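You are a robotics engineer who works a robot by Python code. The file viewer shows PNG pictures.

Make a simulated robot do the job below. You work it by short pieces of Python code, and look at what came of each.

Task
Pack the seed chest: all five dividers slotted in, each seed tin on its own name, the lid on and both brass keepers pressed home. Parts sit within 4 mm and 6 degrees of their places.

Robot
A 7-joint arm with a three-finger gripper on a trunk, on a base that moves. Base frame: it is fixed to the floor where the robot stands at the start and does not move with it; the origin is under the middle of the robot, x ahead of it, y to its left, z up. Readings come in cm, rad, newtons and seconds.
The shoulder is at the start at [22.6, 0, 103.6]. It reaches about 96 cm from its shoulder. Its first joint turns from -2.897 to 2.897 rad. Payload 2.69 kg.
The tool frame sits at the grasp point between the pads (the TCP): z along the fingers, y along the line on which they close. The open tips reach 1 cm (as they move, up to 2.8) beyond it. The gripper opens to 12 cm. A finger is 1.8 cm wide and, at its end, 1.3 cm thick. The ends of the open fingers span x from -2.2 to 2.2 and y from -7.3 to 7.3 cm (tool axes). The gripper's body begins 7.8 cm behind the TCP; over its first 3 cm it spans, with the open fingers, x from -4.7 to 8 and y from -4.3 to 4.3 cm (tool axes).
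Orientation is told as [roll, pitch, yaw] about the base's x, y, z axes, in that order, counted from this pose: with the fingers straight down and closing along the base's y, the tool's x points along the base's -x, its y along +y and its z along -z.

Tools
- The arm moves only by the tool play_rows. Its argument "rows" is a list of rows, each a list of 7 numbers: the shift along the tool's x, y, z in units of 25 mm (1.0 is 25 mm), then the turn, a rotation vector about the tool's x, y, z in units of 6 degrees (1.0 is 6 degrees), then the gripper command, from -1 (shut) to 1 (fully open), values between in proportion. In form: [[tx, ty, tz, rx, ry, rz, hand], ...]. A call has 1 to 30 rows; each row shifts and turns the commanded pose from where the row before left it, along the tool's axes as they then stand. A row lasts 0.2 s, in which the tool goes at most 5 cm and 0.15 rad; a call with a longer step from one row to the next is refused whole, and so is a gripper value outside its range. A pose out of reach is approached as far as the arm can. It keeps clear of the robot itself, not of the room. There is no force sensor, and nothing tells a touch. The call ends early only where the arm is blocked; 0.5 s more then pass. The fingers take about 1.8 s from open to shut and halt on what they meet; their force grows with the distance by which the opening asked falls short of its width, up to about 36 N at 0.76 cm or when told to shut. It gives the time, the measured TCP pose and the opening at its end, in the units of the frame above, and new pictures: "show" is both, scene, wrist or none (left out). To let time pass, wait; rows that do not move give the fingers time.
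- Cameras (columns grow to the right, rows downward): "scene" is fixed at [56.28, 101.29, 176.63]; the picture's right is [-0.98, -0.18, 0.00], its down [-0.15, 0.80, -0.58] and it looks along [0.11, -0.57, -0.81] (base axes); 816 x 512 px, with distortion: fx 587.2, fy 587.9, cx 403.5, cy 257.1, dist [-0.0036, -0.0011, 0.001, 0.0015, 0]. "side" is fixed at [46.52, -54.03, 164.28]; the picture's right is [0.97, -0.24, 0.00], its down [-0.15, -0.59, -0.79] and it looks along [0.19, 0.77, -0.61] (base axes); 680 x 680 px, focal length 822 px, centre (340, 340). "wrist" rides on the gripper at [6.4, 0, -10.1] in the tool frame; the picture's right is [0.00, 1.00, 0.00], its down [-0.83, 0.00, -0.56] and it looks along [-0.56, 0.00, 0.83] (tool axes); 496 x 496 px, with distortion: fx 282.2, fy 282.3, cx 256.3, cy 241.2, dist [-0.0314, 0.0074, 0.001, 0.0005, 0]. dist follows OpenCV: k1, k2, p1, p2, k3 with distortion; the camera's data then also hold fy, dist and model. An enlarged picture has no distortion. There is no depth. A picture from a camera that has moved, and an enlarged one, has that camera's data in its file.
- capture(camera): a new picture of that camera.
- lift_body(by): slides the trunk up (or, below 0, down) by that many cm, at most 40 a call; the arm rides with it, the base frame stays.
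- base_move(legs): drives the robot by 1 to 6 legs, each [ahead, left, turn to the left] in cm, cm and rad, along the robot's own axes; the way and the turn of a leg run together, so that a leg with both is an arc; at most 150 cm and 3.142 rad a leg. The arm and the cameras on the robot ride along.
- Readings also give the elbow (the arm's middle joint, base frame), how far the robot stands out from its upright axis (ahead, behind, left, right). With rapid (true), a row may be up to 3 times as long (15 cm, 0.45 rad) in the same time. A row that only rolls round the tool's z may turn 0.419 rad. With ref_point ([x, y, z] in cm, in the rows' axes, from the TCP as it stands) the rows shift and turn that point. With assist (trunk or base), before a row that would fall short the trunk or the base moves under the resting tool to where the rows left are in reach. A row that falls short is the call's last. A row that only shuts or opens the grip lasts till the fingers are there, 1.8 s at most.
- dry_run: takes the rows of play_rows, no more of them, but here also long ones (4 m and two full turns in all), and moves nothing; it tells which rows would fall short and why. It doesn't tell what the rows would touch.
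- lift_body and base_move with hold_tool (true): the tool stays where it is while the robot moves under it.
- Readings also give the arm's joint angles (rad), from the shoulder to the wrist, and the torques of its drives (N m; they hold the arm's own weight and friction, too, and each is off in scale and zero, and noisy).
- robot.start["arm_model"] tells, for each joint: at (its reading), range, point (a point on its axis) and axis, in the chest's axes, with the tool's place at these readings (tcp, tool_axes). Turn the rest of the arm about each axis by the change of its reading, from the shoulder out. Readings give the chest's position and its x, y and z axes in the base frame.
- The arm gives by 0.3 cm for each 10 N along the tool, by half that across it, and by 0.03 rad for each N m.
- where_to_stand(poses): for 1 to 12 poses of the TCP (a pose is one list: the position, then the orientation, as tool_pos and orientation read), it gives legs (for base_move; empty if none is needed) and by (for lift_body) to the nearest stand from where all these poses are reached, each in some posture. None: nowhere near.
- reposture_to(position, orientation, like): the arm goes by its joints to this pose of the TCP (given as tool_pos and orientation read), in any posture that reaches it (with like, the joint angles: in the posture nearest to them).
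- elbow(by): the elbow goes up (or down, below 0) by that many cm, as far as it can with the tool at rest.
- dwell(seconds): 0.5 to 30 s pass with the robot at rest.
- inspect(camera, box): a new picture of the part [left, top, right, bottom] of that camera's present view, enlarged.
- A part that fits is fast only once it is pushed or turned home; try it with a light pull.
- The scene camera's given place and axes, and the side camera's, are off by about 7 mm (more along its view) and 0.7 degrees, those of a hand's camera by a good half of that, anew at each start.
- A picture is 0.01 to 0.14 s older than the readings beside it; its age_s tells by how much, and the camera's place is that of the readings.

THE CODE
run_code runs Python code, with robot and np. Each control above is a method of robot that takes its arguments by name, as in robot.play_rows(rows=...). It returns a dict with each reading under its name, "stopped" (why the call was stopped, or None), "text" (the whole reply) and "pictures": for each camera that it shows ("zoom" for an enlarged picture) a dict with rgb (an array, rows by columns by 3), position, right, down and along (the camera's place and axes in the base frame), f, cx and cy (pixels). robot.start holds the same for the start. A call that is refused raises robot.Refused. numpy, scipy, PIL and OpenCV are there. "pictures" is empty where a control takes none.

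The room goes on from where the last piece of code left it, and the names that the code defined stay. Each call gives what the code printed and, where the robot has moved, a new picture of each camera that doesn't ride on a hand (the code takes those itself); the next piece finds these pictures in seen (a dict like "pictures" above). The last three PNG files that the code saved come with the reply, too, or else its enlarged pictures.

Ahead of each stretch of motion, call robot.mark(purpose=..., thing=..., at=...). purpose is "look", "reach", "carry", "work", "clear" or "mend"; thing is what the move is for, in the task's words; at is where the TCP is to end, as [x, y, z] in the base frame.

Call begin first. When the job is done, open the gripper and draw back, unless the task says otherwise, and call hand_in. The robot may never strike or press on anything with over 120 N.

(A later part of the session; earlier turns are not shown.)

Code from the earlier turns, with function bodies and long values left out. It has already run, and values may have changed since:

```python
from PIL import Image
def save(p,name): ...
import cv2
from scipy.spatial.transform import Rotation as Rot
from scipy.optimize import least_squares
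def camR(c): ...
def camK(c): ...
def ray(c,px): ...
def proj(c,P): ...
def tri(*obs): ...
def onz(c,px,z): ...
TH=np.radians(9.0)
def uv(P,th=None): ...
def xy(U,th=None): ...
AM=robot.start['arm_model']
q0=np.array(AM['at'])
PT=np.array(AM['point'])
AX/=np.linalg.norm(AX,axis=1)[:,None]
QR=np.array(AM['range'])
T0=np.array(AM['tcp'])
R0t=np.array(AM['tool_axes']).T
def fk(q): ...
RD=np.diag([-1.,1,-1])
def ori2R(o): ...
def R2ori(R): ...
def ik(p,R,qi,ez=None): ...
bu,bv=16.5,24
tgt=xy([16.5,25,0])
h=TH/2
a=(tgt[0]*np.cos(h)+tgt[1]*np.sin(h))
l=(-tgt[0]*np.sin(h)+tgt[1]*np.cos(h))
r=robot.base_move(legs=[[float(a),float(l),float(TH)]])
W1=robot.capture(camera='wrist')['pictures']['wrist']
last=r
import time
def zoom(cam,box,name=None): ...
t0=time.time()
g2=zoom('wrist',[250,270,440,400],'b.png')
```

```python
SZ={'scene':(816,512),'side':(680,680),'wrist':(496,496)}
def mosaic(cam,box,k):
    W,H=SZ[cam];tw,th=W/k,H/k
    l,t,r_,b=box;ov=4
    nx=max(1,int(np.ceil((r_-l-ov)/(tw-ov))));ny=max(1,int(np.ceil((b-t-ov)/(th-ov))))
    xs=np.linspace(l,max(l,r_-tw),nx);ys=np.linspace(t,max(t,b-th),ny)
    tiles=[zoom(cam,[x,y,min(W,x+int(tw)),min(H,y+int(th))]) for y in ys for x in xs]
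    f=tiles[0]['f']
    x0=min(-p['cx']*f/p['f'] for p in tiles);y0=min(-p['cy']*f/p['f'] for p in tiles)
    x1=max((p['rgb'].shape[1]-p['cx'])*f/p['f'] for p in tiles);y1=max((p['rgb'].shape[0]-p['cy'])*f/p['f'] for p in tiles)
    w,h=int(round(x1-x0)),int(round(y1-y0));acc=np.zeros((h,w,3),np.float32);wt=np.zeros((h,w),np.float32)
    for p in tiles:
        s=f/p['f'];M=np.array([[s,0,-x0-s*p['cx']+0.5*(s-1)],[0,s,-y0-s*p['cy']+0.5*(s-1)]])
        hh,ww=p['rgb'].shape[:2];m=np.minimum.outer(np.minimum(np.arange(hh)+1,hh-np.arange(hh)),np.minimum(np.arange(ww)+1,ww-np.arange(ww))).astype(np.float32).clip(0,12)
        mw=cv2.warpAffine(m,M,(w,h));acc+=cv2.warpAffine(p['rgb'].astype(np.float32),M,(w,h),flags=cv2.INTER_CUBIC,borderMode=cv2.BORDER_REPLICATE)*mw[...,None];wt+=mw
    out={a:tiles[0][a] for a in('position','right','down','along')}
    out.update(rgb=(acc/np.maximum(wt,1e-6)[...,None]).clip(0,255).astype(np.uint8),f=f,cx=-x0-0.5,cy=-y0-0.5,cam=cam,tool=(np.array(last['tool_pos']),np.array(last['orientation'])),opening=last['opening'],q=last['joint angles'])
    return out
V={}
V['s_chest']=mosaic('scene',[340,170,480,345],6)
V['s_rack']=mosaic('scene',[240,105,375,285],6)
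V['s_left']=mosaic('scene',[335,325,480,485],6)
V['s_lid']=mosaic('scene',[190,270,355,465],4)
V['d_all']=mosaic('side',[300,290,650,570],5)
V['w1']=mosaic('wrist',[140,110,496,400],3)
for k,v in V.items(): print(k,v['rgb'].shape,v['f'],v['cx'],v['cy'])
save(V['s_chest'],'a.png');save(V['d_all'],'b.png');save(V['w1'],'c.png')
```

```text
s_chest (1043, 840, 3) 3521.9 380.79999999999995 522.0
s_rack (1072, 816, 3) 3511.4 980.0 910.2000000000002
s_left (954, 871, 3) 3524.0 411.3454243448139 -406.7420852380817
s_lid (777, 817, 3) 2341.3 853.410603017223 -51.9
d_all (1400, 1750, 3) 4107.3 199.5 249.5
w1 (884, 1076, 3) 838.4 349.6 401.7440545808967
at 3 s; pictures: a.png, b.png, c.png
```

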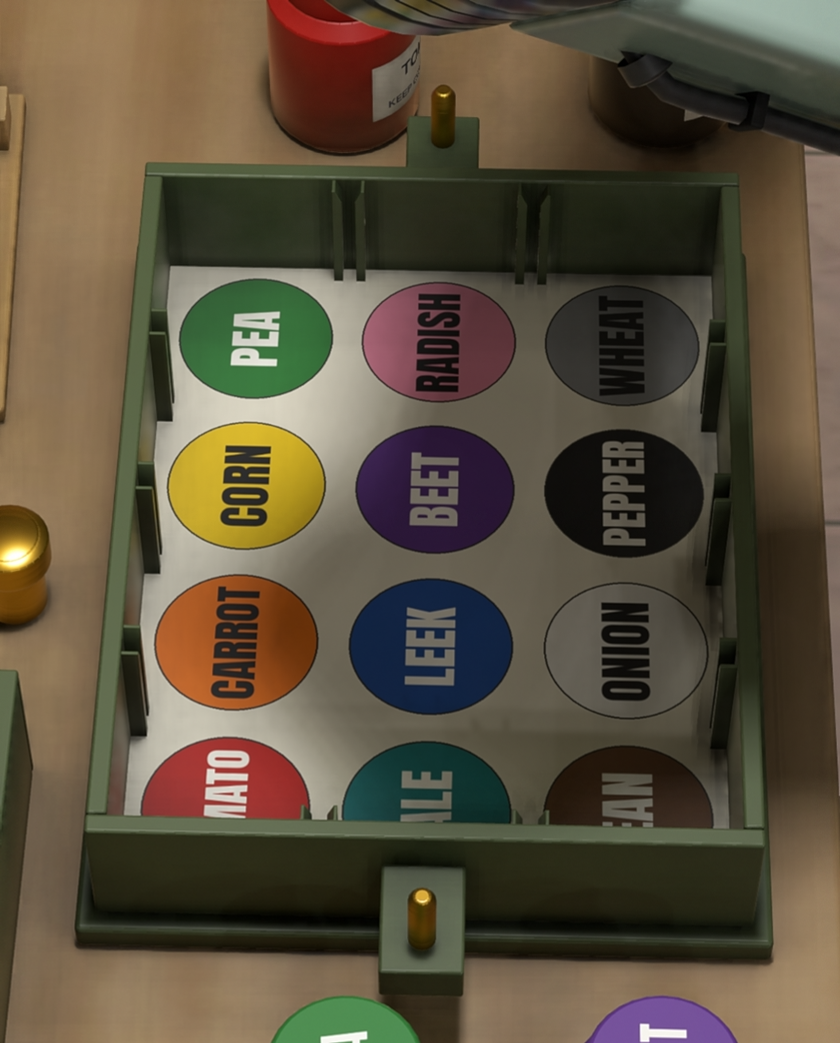

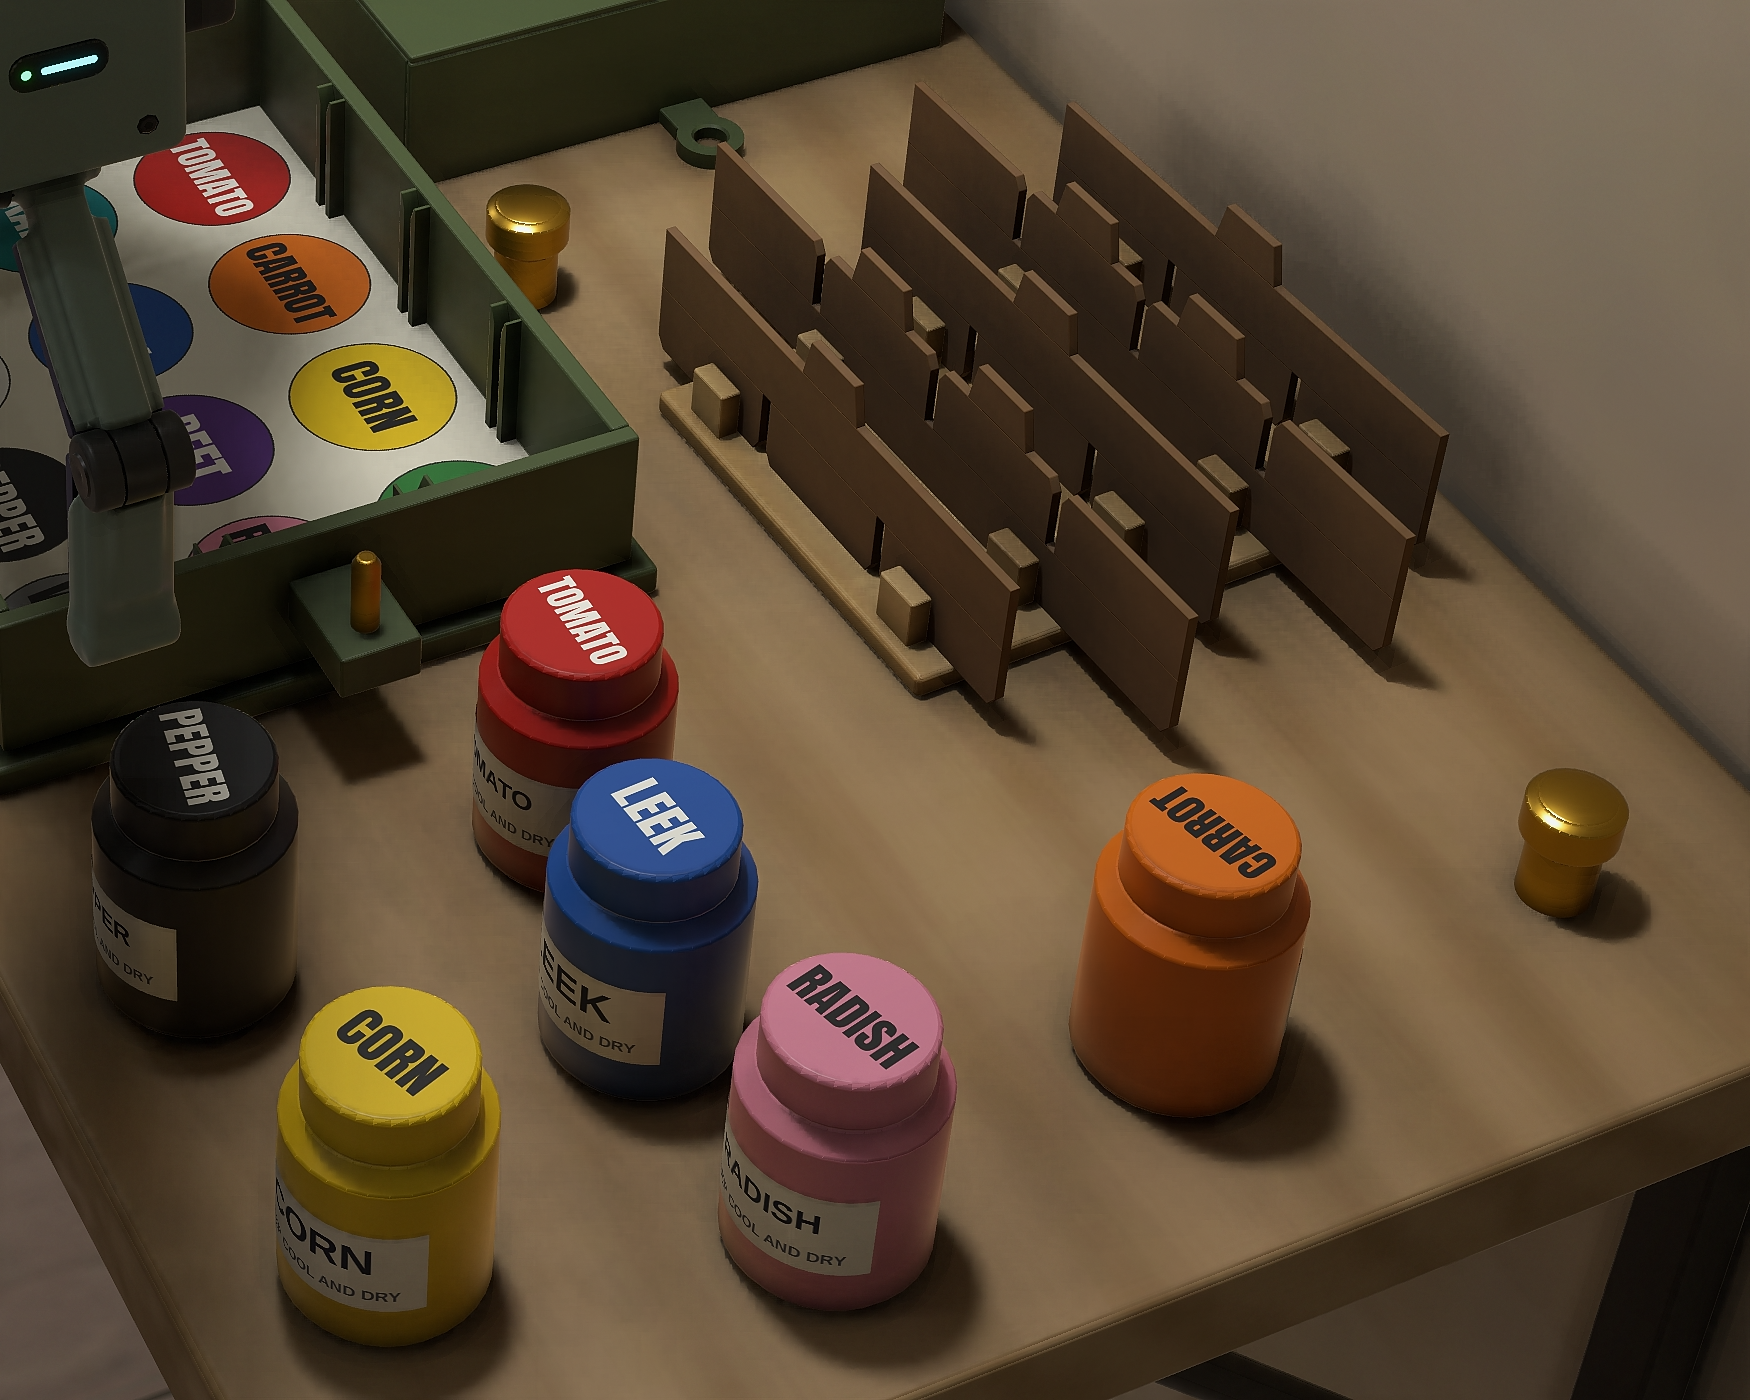

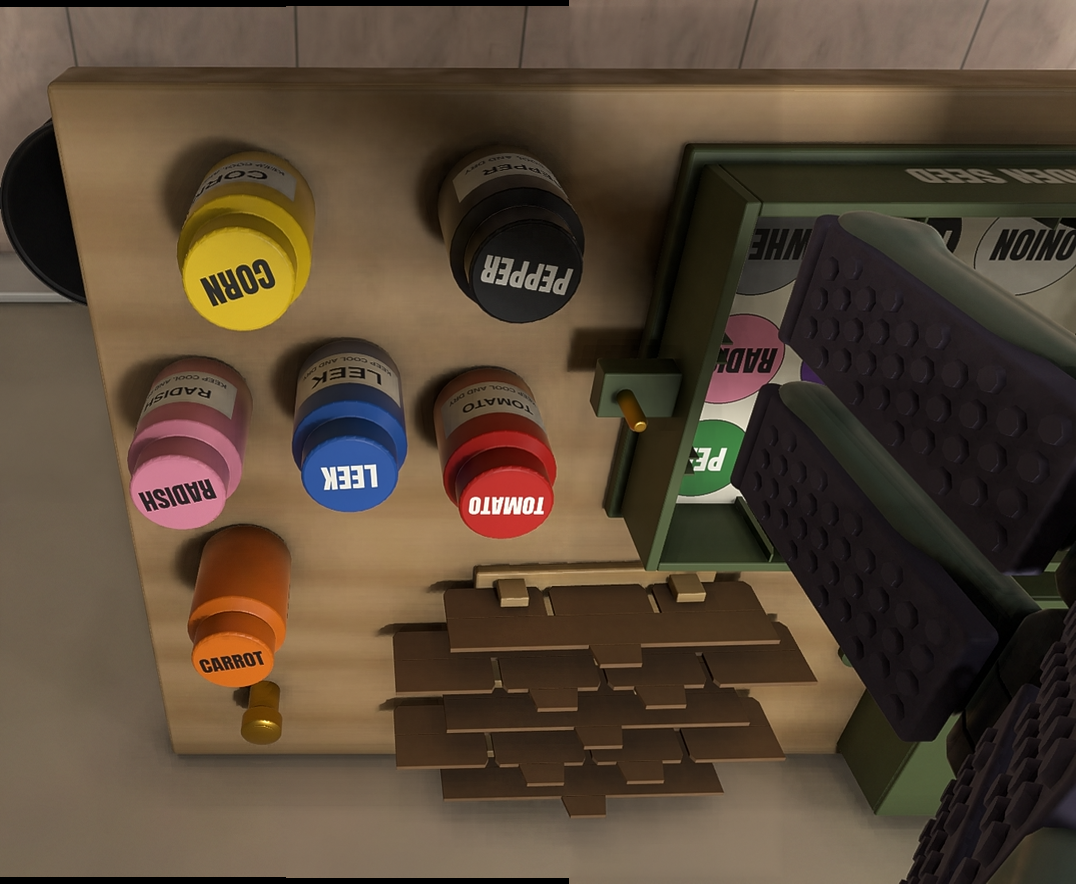

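```python
def Rt(yaw,lean=0.,leandir=0.):
    # yaw in deg relative to the table frame; lean: hand's top is leaned by 'lean' deg toward direction leandir (deg in the table frame)
    R=ori2R([0,0,TH+np.radians(yaw)])
    if lean:
        d=TH+np.radians(leandir);R=Rot.from_rotvec(np.radians(lean)*np.array([-np.sin(d),np.cos(d),0])).as_matrix()@R
    return R
CUR={'p':np.array(last['tool_pos']),'R':ori2R([0,0,0.157]),'g':1.0}
def hand(op): return float(np.clip(op/6.0-1,-1,1))
def plan(wps,start=None,acc=2.0):
    # wps: dicts p (base), R, g (hand value reached at that point), v (cm per row), r (corner radius)
    st=CUR if start is None else start
    P=[np.array(st['p'],float)];Rs=[st['R']];G=[st['g']];Vv=[];Rr=[0]
    for w in wps:
        P.append(np.array(w.get('p',P[-1]),float));Rs.append(w.get('R',Rs[-1]));G.append(w.get('g',G[-1]));Vv.append(w.get('v',4.2));Rr.append(w.get('r',3.0))
    n=len(wps);N=200;s=np.linspace(0,n,n*N+1);i=np.minimum(s.astype(int),n-1);f=s-i;P=np.array(P)
    pos=P[i]*(1-f[:,None])+P[i+1]*f[:,None];L=np.linalg.norm(np.diff(P,axis=0),axis=1)+1e-9
    for k in range(1,n):
        a=min(Rr[k]/L[k-1],0.5);b=min(Rr[k]/L[k],0.5)
        if Rr[k]<=0: continue
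        m=(s>=k-a)&(s<=k+b);t=np.where(s[m]<k,0.5*(s[m]-(k-a))/a,0.5+0.5*(s[m]-k)/b)[:,None]
        A=P[k]+(P[k-1]-P[k])*a;B=P[k]+(P[k+1]-P[k])*b;pos[m]=(1-t)**2*A+2*t*(1-t)*P[k]+t*t*B
    rv=np.array([Rot.from_matrix(Rs[k+1]@Rs[k].T).as_rotvec() for k in range(n)])
    ds=np.linalg.norm(np.diff(pos,axis=0),axis=1);seg=i[:-1]
    dg=np.abs(np.diff(G))[seg]/N
    c=np.maximum(np.maximum(ds/np.array(Vv)[seg],np.linalg.norm(rv,axis=1)[seg]/N/0.14),dg/0.22)+1e-7
    T=np.concatenate([[0],np.cumsum(c)]);tot=T[-1];a=min(acc,tot)
    nr=max(1,int(np.ceil(tot+a-1e-6)));tt=np.arange(1,nr+1)*(tot+a)/nr
    if a>0: u=np.where(tt<a,tt**2/(2*a),np.where(tt>tot,tot-(tot+a-tt)**2/(2*a),tt-a/2))
    else: u=tt
    ss=np.interp(u,T,s);ss[-1]=n;out=[]
    for x in ss:
        k=min(int(x),n-1);ff=x-k
        out.append((np.array([np.interp(x,s,pos[:,j]) for j in range(3)]),Rot.from_rotvec(rv[k]*ff).as_matrix()@Rs[k],G[k]+(G[k+1]-G[k])*ff))
    return out
def torows(poses,start=None):
    st=CUR if start is None else start
    p,R=st['p'],st['R'];rows=[]
    for a,b,g in poses:
        rows.append([float(x) for x in(*(R.T@(a-p)/2.5),*(Rot.from_matrix(R.T@b).as_rotvec()/np.radians(6)),np.clip(g,-1,1))]);p,R=a,b
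    return rows
LOG=[]
def report(r):
    p=np.array(r['tool_pos']);R=ori2R(r['orientation'])
    e=uv(p-CUR['p']);er=uv(np.degrees(Rot.from_matrix(R@CUR['R'].T).as_rotvec()))
    print('t',r['t'],'uvz',uv(p),'err',e,'rot err deg',er,'open',r['opening'],'stopped',r['stopped'],'\n  q',r['joint angles'],'tau',r['joint torques'],'elbow',uv(r['elbow']),'trunk',r['trunk travel left (down, up)'])
    LOG.append((dict(CUR),r['tool_pos'],r['orientation'],r['joint angles'],r['joint torques'],r['opening']))
def run(poses,check=True):
    global last
    for k in range(0,len(poses),30):
        ps=poses[k:k+30];rows=torows(ps)
        if check:
            d=robot.dry_run(rows=rows)['text']
            if 'every row is in reach' not in d: print(d);raise RuntimeError('dry run')
        r=robot.play_rows(rows=rows);last=r
        CUR.update(p=ps[-1][0].copy(),R=ps[-1][1].copy(),g=ps[-1][2]);report(r)
        if r['stopped']: print(r['text']);raise RuntimeError('stopped')
    return r
def go(*wps,acc=2.0,check=True): return run(plan(list(wps),acc=acc),check)
def W(U,R=None,op=None,**k):
    d=dict(p=xy(U),**k)
    if R is not None:d['R']=R
    if op is not None:d['g']=hand(op)
    return d
def mark(pu,th,U): robot.mark(purpose=pu,thing=th,at=[round(float(x),1) for x in xy(U)])
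mark('reach','long divider',(91.9,14.9,91.5))
ps=plan([W((73,7,107),Rt(90),op=9)]);print(len(ps));run(ps)
V['w2']=mosaic('wrist',[60,20,470,440],3);save(V['w2'],'a.png')
```

```text
14
t 6.0 uvz [ 72.85   7.11 107.04] err [-0.15  0.11  0.04] rot err deg [-0.06 -0.23  0.01] open 9.04 stopped None 
  q [-0.632, 2.028, 1.115, 1.93, 0.974, 1.787, 0.099] tau [0.17, 18.86, -10.08, -4.71, 0.15, -0.02, 0.15] elbow [ 66.33  41.33 121.1 ] trunk [-61.3, 0.0]
at 6 s; pictures: scene, side, a.png
```

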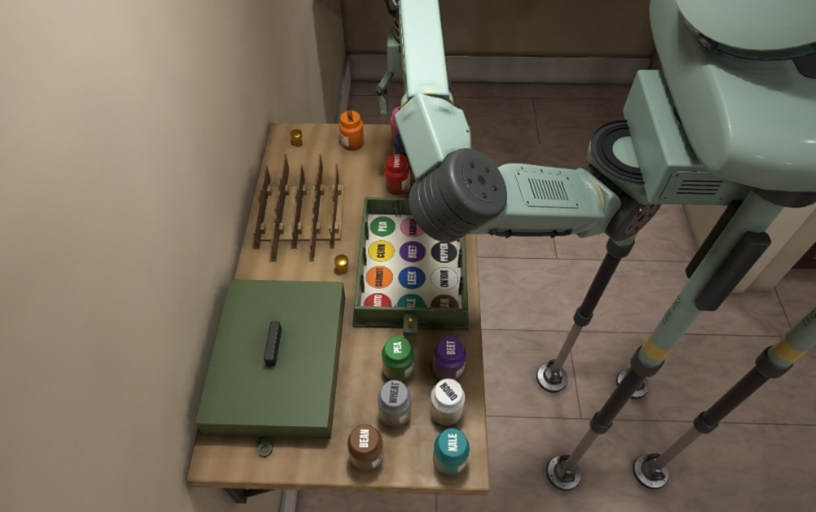

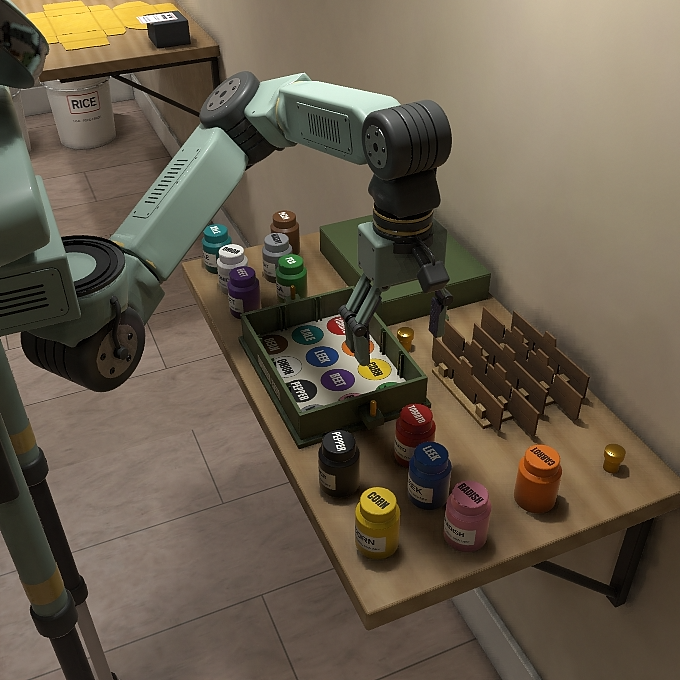

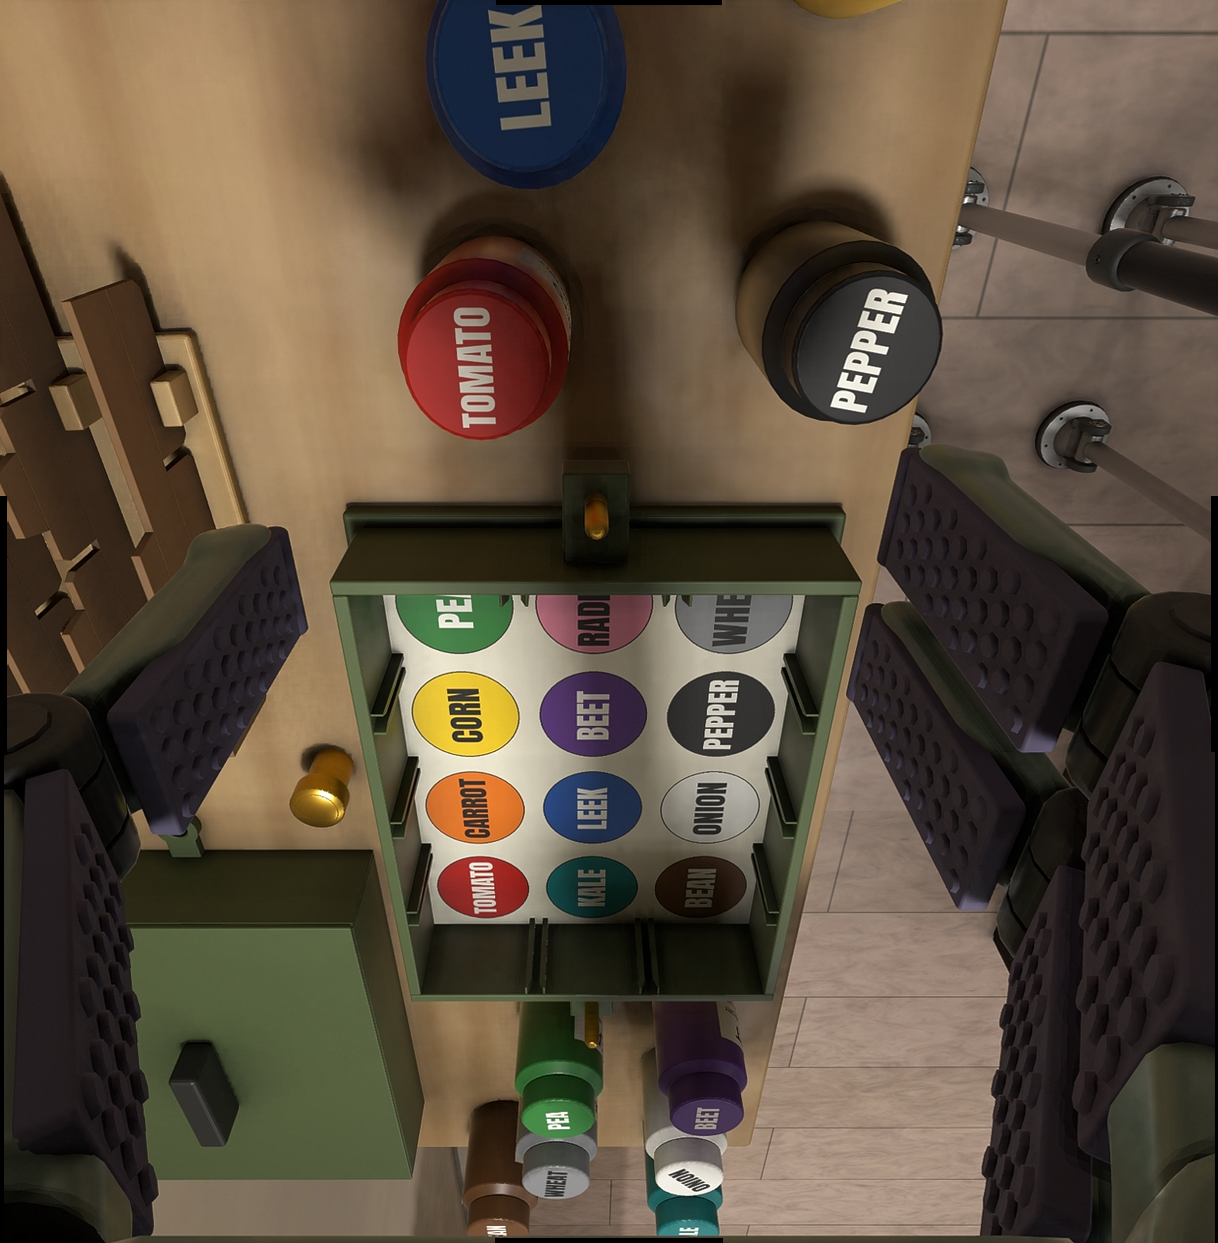

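```python
V['d_chest']=mosaic('side',[195,205,440,450],5)
PAR={};PRI={}
def par(n,v,s=None):
    PAR[n]=np.atleast_1d(np.array(v,float));PRI[n]=(PAR[n].copy(),None if s is None else np.broadcast_to(np.array(s,float),PAR[n].shape).copy())
par('scene',np.zeros(6),[.5,.5,.9,.012,.012,.012]);par('side',np.zeros(6),[.5,.5,.9,.012,.012,.012]);par('he',np.zeros(6),[.3,.3,.45,.006,.006,.006])
def addview(n):
    if V[n]['cam']=='wrist': par('v_'+n,np.zeros(6),[.04,.04,.04,.0015,.0015,.0015])
def cal(c,P=None,n=None):
    P=PAR if P is None else P
    if isinstance(c,str): n=c;c=V[n]
    R=camR(c);pos=np.array(c['position'],float)
    if c['cam']=='wrist' and n is not None and 'v_'+n in P:
        d=P['v_'+n];tp=c['tool'][0];dR=Rot.from_rotvec(d[3:]).as_matrix();pos=tp+d[:3]+dR@(pos-tp);R=R@dR.T
    d=P['he' if c['cam']=='wrist' else c['cam']]
    pos=pos+R.T@d[:3];R=Rot.from_rotvec(d[3:]).as_matrix().T@R
    o={k:c[k] for k in('f','cx','cy','fy','dist','rgb') if k in c};o.update(position=pos,right=R[0],down=R[1],along=R[2]);return o
par('chest',[72.3,27.4,0]);par('zf',86.4);par('pitch',[6,6]);par('rim',[9.55,12.4,4.7]);par('pin',[14.6,5.6]);par('zcap',93.0)
def CH(L,P=None):
    P=PAR if P is None else P
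    L=np.array(L,float);cu,cv,a=P['chest'];return xy(xy(L,a)+[cu,cv,P['zf'][0]])
CELL={'PEA':(1,-1.5),'RADISH':(0,-1.5),'WHEAT':(-1,-1.5),'CORN':(1,-.5),'BEET':(0,-.5),'PEPPER':(-1,-.5),'CARROT':(1,.5),'LEEK':(0,.5),'ONION':(-1,.5),'TOMATO':(1,1.5),'KALE':(0,1.5),'BEAN':(-1,1.5)}
T0s={'TOMATO':(73.8,18.79),'PEPPER':(62.98,16.47),'CORN':(64.99,6.23),'LEEK':(73.32,11.81),'RADISH':(75.45,4.54),'CARROT':(85.98,7.67),'KALE':(55.17,72.56),'BEAN':(67.72,74.33),'WHEAT':(64.9,66.72),'ONION':(56.77,65.03),'PEA':(65.85,59.42),'BEET':(57.49,57.69)}
for k,v in T0s.items(): par('t'+k,uv([*v,0])[:2],3)
def F(key,P=None):
    P=PAR if P is None else P
    k=key[0]
    if k=='lab': return CH([CELL[key[1]][0]*P['pitch'][0],CELL[key[1]][1]*P['pitch'][1],0],P)
    if k=='rim': return CH(P['rim']*[key[1],key[2],1],P)
    if k=='pin': return CH([0,key[1]*P['pin'][0],P['pin'][1]],P)
    if k=='cap': return xy([*P['t'+key[1]],P['zcap'][0]])
    if k=='pt': return xy(P[key[1]])
    return FEAT[k](key,P)
FEAT={};OBS={}
def ob(view,key,px,s): OBS[(view,key)]=(np.array(px,float),s)
def solve(verbose=True,free=None):
    names=list(PAR) if free is None else free;sz=[len(PAR[n]) for n in names]
    views=sorted({v for v,k in OBS});keys=list({k for v,k in OBS});byv={v:[k for vv,k in OBS if vv==v] for v in views}
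    def un(x): 
        P=dict(PAR);P.update(zip(names,np.split(x,np.cumsum(sz)[:-1])));return P
    def res(x,show=False):
        P=un(x);r=[];pts={k:F(k,P) for k in keys}
        for v in views:
            ks=byv[v];e=proj(cal(v,P),[pts[k] for k in ks])-np.array([OBS[v,k][0] for k in ks]);s=np.array([OBS[v,k][1] for k in ks])[:,None];r.append((e/s).ravel())
            if show: print(v,'rms px',np.sqrt((e**2).mean()).round(2),[(k,ee.round(1).tolist()) for k,ee,ss in zip(ks,e,s) if np.abs(ee).max()>2*ss[0]])
        for n in names:
            if PRI[n][1] is not None: r.append((P[n]-PRI[n][0])/PRI[n][1])
        return np.concatenate(r)
    s=least_squares(res,np.concatenate([PAR[n] for n in names]),loss='soft_l1',f_scale=2.,x_scale='jac');PAR.update(un(s.x))
    C=np.linalg.pinv(s.jac.T@s.jac);global SD;SD=dict(zip(names,np.split(np.sqrt(np.diag(C)),np.cumsum(sz)[:-1])))
    if verbose: res(s.x,True)
def show(*ns):
    for n in ns: print(n,np.array2string(PAR[n],precision=4),'+-',np.array2string(SD.get(n,np.zeros(1)),precision=4))
addview('w1');addview('w2')
for v,d in {'s_chest':{('rim',1,-1):(146,164),('rim',-1,-1):(738,174),('rim',1,1):(85,828),('rim',-1,1):(765,841),('pin',-1):(443,90),('pin',1):(423,896),
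 ('lab','PEA'):(256,338),('lab','RADISH'):(439,342),('lab','WHEAT'):(622,345),('lab','CORN'):(246,485),('lab','BEET'):(435,489),('lab','PEPPER'):(624,493),('lab','CARROT'):(236,642),('lab','LEEK'):(431,646),('lab','ONION'):(626,650)},
 'w2':{('rim',1,-1):(331,582),('rim',-1,-1):(861,582),('rim',1,1):(412,999),('rim',-1,1):(773,1000),('pin',-1):(596,531),('pin',1):(592,1044),('lab','CORN'):(465,714),('lab','BEET'):(593,714),('lab','PEPPER'):(721,714),('lab','CARROT'):(475,807),('lab','LEEK'):(592,808),('lab','ONION'):(710,808),('lab','TOMATO'):(483,888),('lab','KALE'):(592,888),('lab','BEAN'):(700,888),
 ('cap','TOMATO'):(480,364),('cap','PEPPER'):(868,349),('cap','PEA'):(558,1118),('cap','BEET'):(707,1116),('cap','WHEAT'):(556,1182),('cap','ONION'):(689,1177)},
 'w1':{('cap','CORN'):(239,281),('cap','PEPPER'):(526,275),('cap','RADISH'):(177,494),('cap','LEEK'):(350,477),('cap','TOMATO'):(506,505),('cap','CARROT'):(233,661),('rim',-1,-1):(748,203),('rim',1,-1):(647,570),('pin',-1):(640,426)},
 'd_all':{('cap','TOMATO'):(582,623),('cap','PEPPER'):(196,759),('cap','LEEK'):(658,819),('cap','CORN'):(391,1054),('cap','RADISH'):(852,1019),('cap','CARROT'):(1213,835),('lab','TOMATO'):(212,179),('lab','CARROT'):(289,284),('lab','CORN'):(373,397),('rim',1,-1):(639,438),('pin',-1):(366,556)}}.items():
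    for k,p in d.items(): ob(v,k,p,2.0)
solve();show('scene','side','he','chest','zf','pitch','rim','pin','zcap')
save(V['d_chest'],'a.png');save(V['s_rack'],'b.png');save(V['s_left'],'c.png')
```

```text
d_all rms px 0.63 []
s_chest rms px 0.51 []
w1 rms px 0.73 []
w2 rms px 0.44 []
scene [ 0.0328  0.0505  0.1845  0.0029 -0.0102 -0.0021] +- [0.361  0.4029 0.6936 0.0041 0.003  0.0041]
side [-0.4009 -0.0915 -0.5757 -0.0022 -0.0022  0.0084] +- [0.363  0.3575 0.6302 0.003  0.0034 0.0045]
he [-0.1969  0.2204  0.4576  0.0029  0.0018  0.0003] +- [0.1343 0.2147 0.3126 0.0034 0.0035 0.0037]
chest [72.5723 27.498   0.005 ] +- [0.1088 0.1402 0.0039]
zf [86.2974] +- [0.4907]
pitch [6.0167 6.0268] +- [0.0484 0.0462]
rim [ 9.5822 12.5208  4.555 ] +- [0.0701 0.0852 0.0608]
pin [15.0243  5.5884] +- [0.1033 0.0742]
zcap [92.9608] +- [0.4383]
at 6 s; pictures: a.png, b.png, c.png
```

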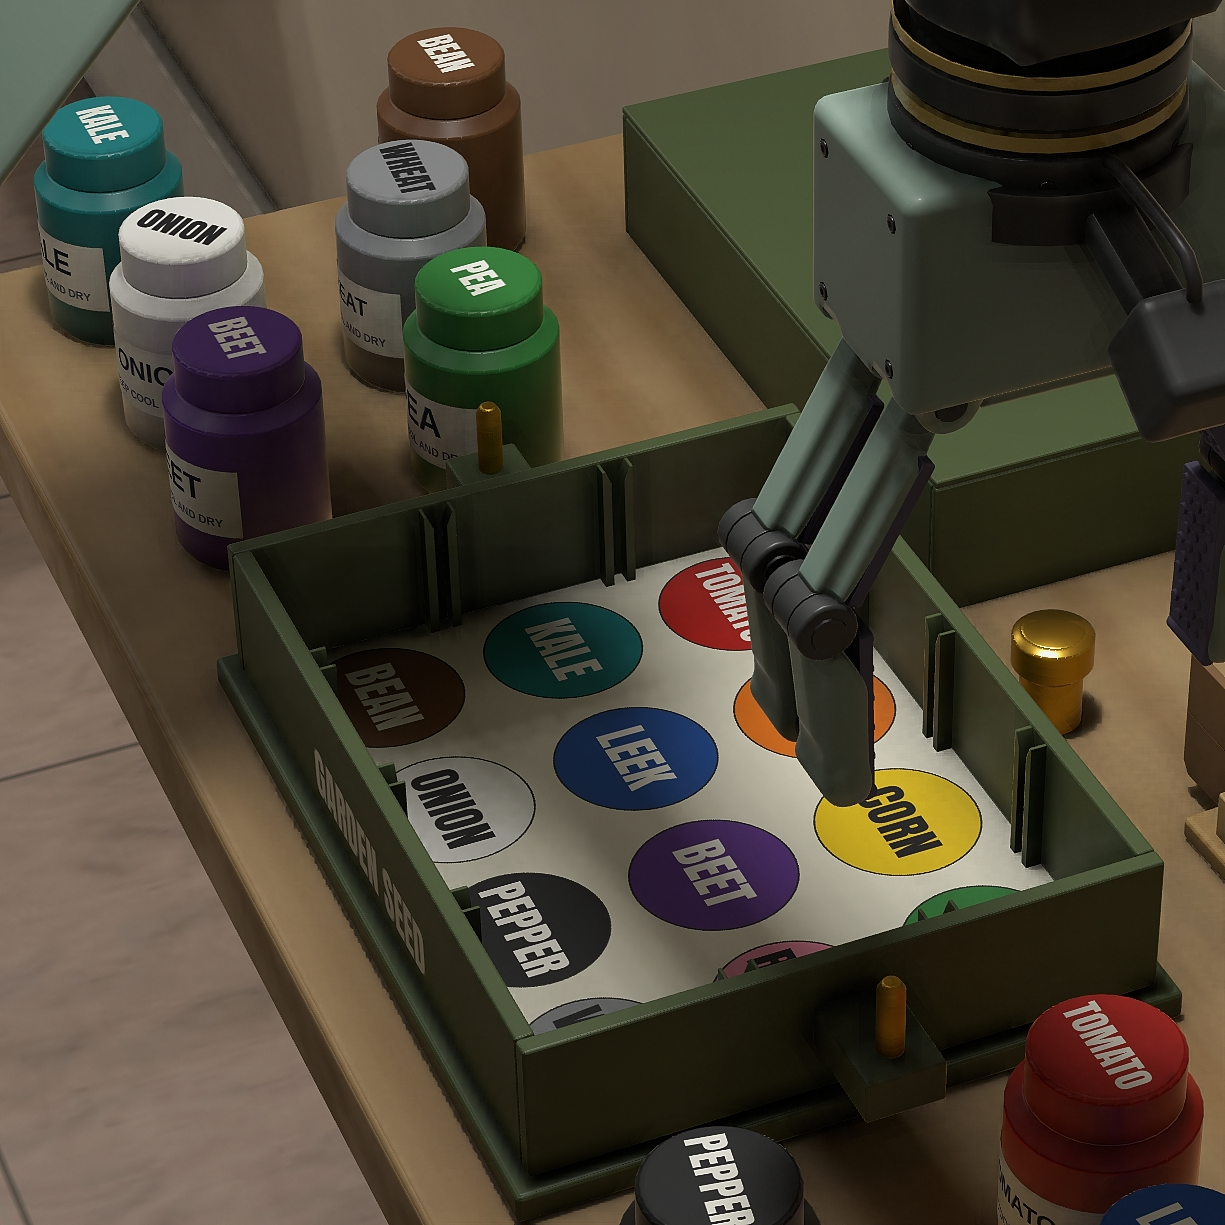

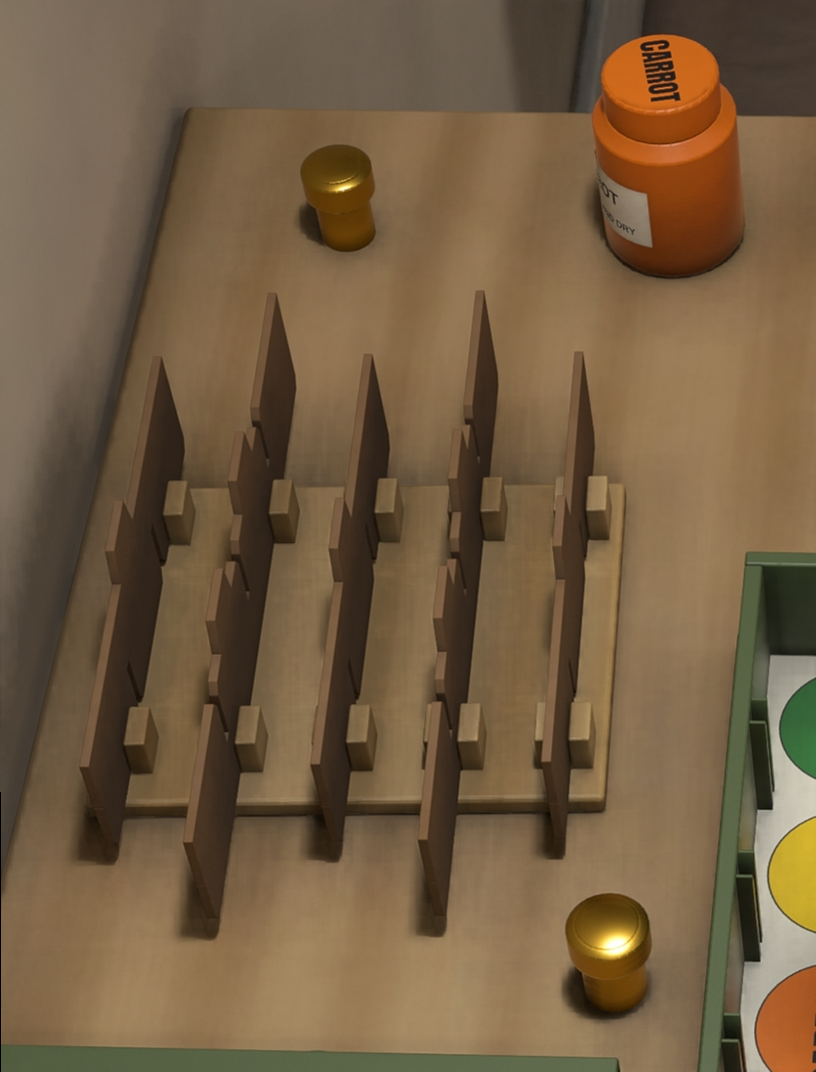

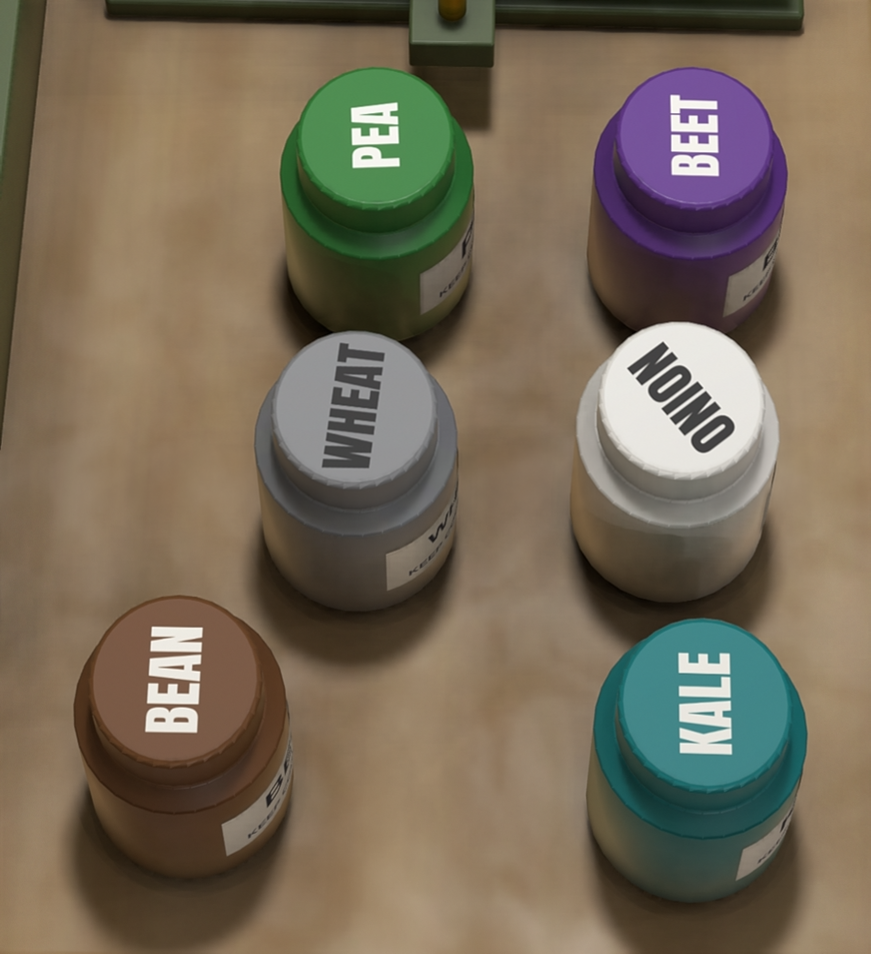

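```python
from scipy.ndimage import map_coordinates,gaussian_filter1d
def backz(c,px,z):
    px=np.atleast_2d(px);n=np.c_[(px[:,0]-c['cx'])/c['f'],(px[:,1]-c['cy'])/c['f'],np.ones(len(px))]@camR(c)
    return c['position']+n*((z-c['position'][2])/n[:,2])[:,None]
def samp(c,P):
    sh=P.shape[:-1];p=proj(c,P.reshape(-1,3));im=c['rgb']
    return np.stack([map_coordinates(im[...,k],[p[:,1],p[:,0]],order=1,output=float,mode='constant',cval=np.nan) for k in range(3)],-1).reshape(*sh,3)
def fitcircle(c,C,r,w=0.25,mode='edge',ang=(0,360),n=120,tol=0.03):
    a=np.radians(np.linspace(*ang,n,endpoint=False))+TH;rr=np.linspace(r-w,r+w,81)
    P=C+np.stack([np.cos(a),np.sin(a),0*a],1)[:,None,:]*rr[None,:,None];I=np.log(np.nan_to_num(samp(c,P),nan=0)+12)
    g=gaussian_filter1d(I,2,axis=1,order=1)
    s=g.sum(2) if mode=='rise' else np.linalg.norm(g,axis=2)
    j=s.argmax(1);ok=(j>1)&(j<79)&(s.max(1)>0.25*np.median(s.max(1)));Q=P[np.arange(n),j][ok][:,:2]
    f=lambda x:np.linalg.norm(Q-x[:2],axis=1)-x[2]
    o=least_squares(f,[*C[:2],r],loss='cauchy',f_scale=tol/2);inl=(np.abs(o.fun)<tol).sum()/n
    return np.array([*o.x[:2],C[2]]),o.x[2],inl
def autolab(v,names=CELL,s=0.5):
    c=cal(v);out=[]
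    for k in names:
        C,r,inl=fitcircle(c,F(('lab',k)),2.5,mode='rise')
        if inl>0.62 and abs(r-2.5)<0.1: ob(v,('lab',k),proj(c,C)[0],s if inl>0.85 else 2*s);out.append((k,round(r,2),round(inl,2)))
    print(v,out)
for v in('s_chest','w2','d_all','d_chest'): autolab(v)
for k,p in {('rim',-1,1):(228,545),('rim',-1,-1):(521,1052),('rim',1,-1):(1163,866),('rim',1,1):(796,403),('pin',1):(489,405),('pin',-1):(891,981),('cap','KALE'):(103,127),('cap','BEAN'):(447,56),('cap','WHEAT'):(408,171),('cap','ONION'):(182,229),('cap','PEA'):(479,280),('cap','BEET'):(237,341),('cap','TOMATO'):(1107,1048)}.items(): ob('d_chest',k,p,2)
for k,p in {'PEA':(376,135),'BEET':(694,135),'WHEAT':(353,403),'ONION':(681,395),'BEAN':(176,678),'KALE':(703,702)}.items(): ob('s_left',('cap',k),p,2.5)
ob('s_rack',('cap','CARROT'),(660,75),2)
# dividers
for i in range(1,6): par('d%d'%i,[88.4+3.6*(i-1),15,0],[2,2,.03])
par('dz',[90.7,1.3]);par('dL',[9,12,1.1,3.0])
def dfeat(key,P):
    i=key[1];u,v,a=P['d%d'%i];Ls,Ll,tb,to=P['dL']
    if key[0]=='de': l=key[2]*(Ls if i%2 else Ll);z=P['dz'][0]
    else: l=key[2]*to+key[3]*tb;z=P['dz'].sum()
    return xy([u-l*np.sin(a),v+l*np.cos(a),z])
FEAT['de']=FEAT['dt']=dfeat
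for v,d in {'s_rack':[((579,353),(548,765)),((480,292),(424,839)),((368,355),(318,765)),((272,294),(189,840)),((158,357),(87,767))],
 'd_all':[((1014,590),(672,229)),((1192,617),(723,143)),((1232,511),(877,164)),((1410,538),(921,84)),((1444,434),(1073,103))],
 'w1':[((450,651),(780,641)),((395,694),(817,682)),((446,729),(750,723)),((397,768),(785,759)),((442,798),(723,792))]}.items():
    for i,(a,b) in enumerate(d): ob(v,('de',i+1,-1),a,1.3);ob(v,('de',i+1,1),b,1.3)
for (i,o),(a,b) in {(1,0):((814,341),(859,384)),(2,1):((868,248),(908,288)),(2,-1):((986,367),(1029,409)),(3,0):((1028,272),(1073,312)),(4,1):((1074,183),(1114,220)),(4,-1):((1197,295),(1240,334)),(5,0):((1235,205),(1277,244))}.items():
    ob('d_all',('dt',i,o,1),a,2);ob('d_all',('dt',i,o,-1),b,2)
ob('s_rack',('dt',1,0,-1),(561,497),2);ob('s_rack',('dt',3,0,-1),(339,499),2);ob('s_rack',('dt',5,0,-1),(119,502),2)
solve();show('scene','side','he','chest','zf','pitch','rim','pin','zcap','dz','dL','d1','d2','d3','d4','d5')
f1=zoom('wrist',[110,170,230,290],'a.png');f2=zoom('wrist',[330,150,460,280],'b.png')
for n,p in (('f1',f1),('f2',f2)): print(n,p['f'],p['cx'],p['cy'])
```

```text
s_chest [('PEA', np.float64(2.52), np.float64(1.0)), ('RADISH', np.float64(2.53), np.float64(1.0)), ('WHEAT', np.float64(2.53), np.float64(1.0)), ('CORN', np.float64(2.53), np.float64(1.0)), ('BEET', np.float64(2.52), np.float64(1.0)), ('PEPPER', np.float64(2.51), np.float64(1.0)), ('CARROT', np.float64(2.53), np.float64(1.0)), ('LEEK', np.float64(2.52), np.float64(1.0)), ('ONION', np.float64(2.53), np.float64(1.0))]
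w2 [('CORN', np.float64(2.54), np.float64(1.0)), ('BEET', np.float64(2.52), np.float64(0.99)), ('PEPPER', np.float64(2.51), np.float64(0.98)), ('CARROT', np.float64(2.53), np.float64(1.0)), ('LEEK', np.float64(2.52), np.float64(0.98)), ('ONION', np.float64(2.54), np.float64(0.99)), ('TOMATO', np.float64(2.52), np.float64(0.94)), ('KALE', np.float64(2.52), np.float64(0.94)), ('BEAN', np.float64(2.52), np.float64(0.93))]
d_all [('CORN', np.float64(2.53), np.float64(1.0)), ('CARROT', np.float64(2.52), np.float64(0.99)), ('TOMATO', np.float64(2.53), np.float64(0.88))]
d_chest [('CORN', np.float64(2.53), np.float64(0.88)), ('BEET', np.float64(2.53), np.float64(1.0)), ('PEPPER', np.float64(2.52), np.float64(0.65)), ('LEEK', np.float64(2.53), np.float64(1.0)), ('ONION', np.float64(2.53), np.float64(0.65)), ('KALE', np.float64(2.53), np.float64(1.0)), ('BEAN', np.float64(2.53), np.float64(0.65))]
d_all rms px 0.95 []
d_chest rms px 0.97 [(('rim', 1, -1), [-0.1, -4.5])]
s_chest rms px 0.65 []
s_left rms px 0.53 []
s_rack rms px 1.05 [(('de', 1, 1), [-1.1, -3.2])]
w1 rms px 0.9 []
w2 rms px 0.79 []
scene [-0.1326 -0.1805 -0.1517  0.0003 -0.0085  0.0002] +- [0.3048 0.3091 0.6156 0.002  0.0023 0.003 ]
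side [-0.5334 -0.1312 -0.8665 -0.0033 -0.0011  0.0102] +- [0.2878 0.2724 0.5616 0.0011 0.0028 0.0023]
he [-0.1916  0.0601  0.5542  0.001   0.0026  0.0028] +- [0.1041 0.1939 0.2758 0.0019 0.0026 0.0031]
chest [72.5581 27.5002  0.0018] +- [0.0999 0.1226 0.0035]
zf [86.2366] +- [0.39]
pitch [6.0239 6.0282] +- [0.0368 0.036 ]
rim [ 9.6053 12.5589  4.5299] +- [0.0609 0.0784 0.04  ]
pin [15.0607  5.5852] +- [0.0944 0.0498]
zcap [92.7701] +- [0.3703]
dz [90.3997  1.3568] +- [0.3786 0.0254]
dL [ 8.9295 11.9155  1.0403  3.0198] +- [0.0545 0.0721 0.02   0.0318]
d1 [88.2403 14.5547  0.0415] +- [0.1651 0.115  0.0042]
d2 [91.8688 14.6803  0.0405] +- [0.1855 0.1253 0.0039]
d3 [95.457  14.8479  0.0388] +- [0.2065 0.1365 0.0046]
d4 [99.0936 14.9685  0.04  ] +- [0.2273 0.1479 0.0039]
d5 [102.6855  15.1265   0.0399] +- [0.2484 0.1596 0.0044]
f1 1150.8 603.1 294.6
f2 1049.9 -274.8 347.9
at 6 s; pictures: a.png, b.png
```

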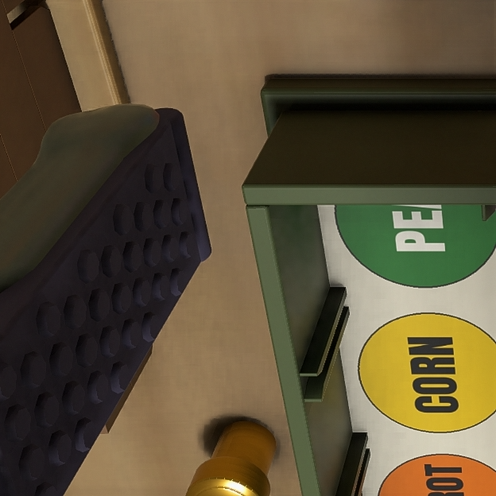

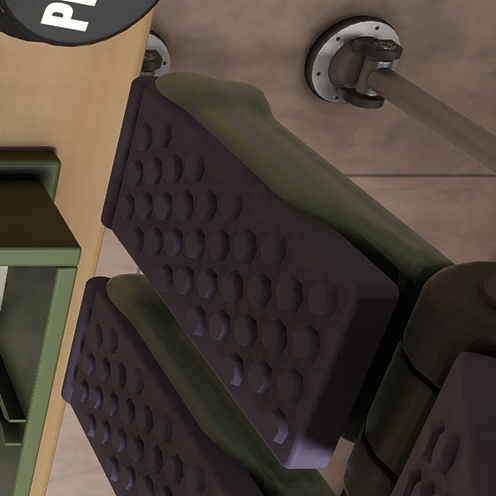

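```python
np.set_printoptions(precision=3)
def camintool(c):
    p,o=c['tool'];R=ori2R(o);return R.T@(c['position']-p),camR(c)@R
for k in('w1','w2'): print(k,*camintool(V[k]),sep='\n')
def toolpose(v,P=None):
    P=PAR if P is None else P
    p,o=V[v]['tool'];R=ori2R(o)
    d=P.get('v_'+v,np.zeros(6));return p+d[:3],Rot.from_rotvec(d[3:]).as_matrix()@R
def addzoom(name,p,cam,like=None):
    V[name]=dict(p,cam=cam,tool=V[like]['tool'] if like else (np.array(last['tool_pos']),np.array(last['orientation'])),opening=V[like]['opening'] if like else last['opening'])
    if 'dist' not in p: V[name]['cx']-=0.5;V[name]['cy']-=0.5
addzoom('f1',f1,'wrist','w2');addzoom('f2',f2,'wrist','w2');addzoom('W1',W1,'wrist','w1')
par('pad',[0.86,1.3,0.0],[.04,.02,.08]);par('zt12',0.97,0.06);par('zt9',1.9,1)
def padf(key,P):
    _,v,zt,f,s=key;p,R=toolpose(v,P);hw,off,dy=P['pad']
    return p+R@np.array([f*off+s*hw,(V[v]['opening']/2+dy)*(1 if f else -1),P[zt][0]])
FEAT['pad']=padf
for v,zt,d in [('f1','zt9',{(0,1):(181,111),(0,-1):(212,257)}),('f2','zt9',{(1,1):(135,78),(1,-1):(103,224),(-1,1):(88,280),(-1,-1):(61,398)}),('w1','zt12',{(1,1):(822,215),(1,-1):(780,337),(-1,1):(763,385),(-1,-1):(731,484)}),('W1','zt12',{(0,1):(109,208.5),(0,-1):(120.5,243.5)})]:
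    for (f,s),p in d.items(): ob(v,('pad',v,zt,f,s),p,0.8 if v=='W1' else 2)
solve();show('scene','side','he','chest','zf','pitch','rim','pin','zcap','dz','dL','d1','d2','d3','d4','d5','pad','zt12','zt9','v_w1','v_w2')
```

```text
w1
[  6.608   0.095 -10.34 ]
[[ 0.005  1.     0.   ]
 [-0.831  0.004 -0.556]
 [-0.556  0.003  0.831]]
w2
[  6.573  -0.053 -10.083]
[[ 0.005  1.    -0.   ]
 [-0.831  0.004 -0.556]
 [-0.556  0.003  0.831]]
W1 rms px 1.76 [(('pad', 'W1', 'zt12', 0, 1), [-2.3, 0.1]), (('pad', 'W1', 'zt12', 0, -1), [-2.2, 1.6])]
d_all rms px 0.94 []
d_chest rms px 0.98 [(('rim', 1, -1), [-0.2, -4.6])]
f1 rms px 1.93 []
f2 rms px 3.47 [(('pad', 'f2', 'zt9', 1, 1), [5.2, -2.4]), (('pad', 'f2', 'zt9', -1, 1), [5.0, -0.0]), (('pad', 'f2', 'zt9', -1, -1), [5.0, -0.9])]
s_chest rms px 0.66 []
s_left rms px 0.51 []
s_rack rms px 1.03 [(('de', 1, 1), [-1.1, -3.1])]
w1 rms px 2.2 [(('pad', 'w1', 'zt12', 1, 1), [-8.8, 0.9]), (('pad', 'w1', 'zt12', 1, -1), [-7.0, 1.9]), (('pad', 'w1', 'zt12', -1, 1), [-5.5, 1.7]), (('pad', 'w1', 'zt12', -1, -1), [-5.1, -0.7])]
w2 rms px 0.88 []
scene [ 0.0357 -0.0384  0.9951 -0.0005 -0.0091 -0.0008] +- [0.2233 0.245  0.4378 0.0019 0.0018 0.0019]
side [-0.4973  0.2584  0.178  -0.0038 -0.002   0.0096] +- [0.1955 0.1489 0.3785 0.0011 0.0019 0.0016]
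he [-0.0675 -0.2001  1.2017  0.0017  0.0024  0.0015] +- [0.0324 0.0434 0.1089 0.0019 0.002  0.0015]
chest [72.4658 27.4364  0.0031] +- [0.069  0.1058 0.0021]
zf [85.7723] +- [0.156]
pitch [5.9828 5.9845] +- [0.0248 0.0245]
rim [ 9.539  12.468   4.5025] +- [0.0424 0.0558 0.0346]
pin [14.9515  5.5513] +- [0.0674 0.0433]
zcap [92.2622] +- [0.1414]
dz [89.902   1.3501] +- [0.1504 0.0245]
dL [ 8.865  11.8293  1.0329  2.9984] +- [0.0372 0.0487 0.0193 0.0286]
d1 [88.0606 14.6019  0.0428] +- [0.1061 0.0864 0.0032]
d2 [91.6642 14.7299  0.0418] +- [0.1186 0.091  0.0027]
d3 [95.2274 14.9     0.0401] +- [0.132  0.0965 0.0036]
d4 [98.8394 15.0234  0.0413] +- [0.145  0.1022 0.0028]
d5 [102.4063  15.184    0.0412] +- [0.1586 0.1083 0.0034]
pad [ 0.8963  1.2909 -0.031 ] +- [0.0117 0.0129 0.0412]
zt12 [0.9475] +- [0.0606]
zt9 [2.2371] +- [0.0702]
v_w1 [-0.0174  0.     -0.0342 -0.0006  0.0008  0.001 ] +- [0.0401 0.0373 0.042  0.0014 0.0014 0.0013]
v_w2 [ 0.021   0.0017  0.0378  0.0009  0.0012 -0.001 ] +- [0.0406 0.0372 0.0428 0.0014 0.0015 0.0013]
at 6 s; pictures: none, as the robot has not moved
```

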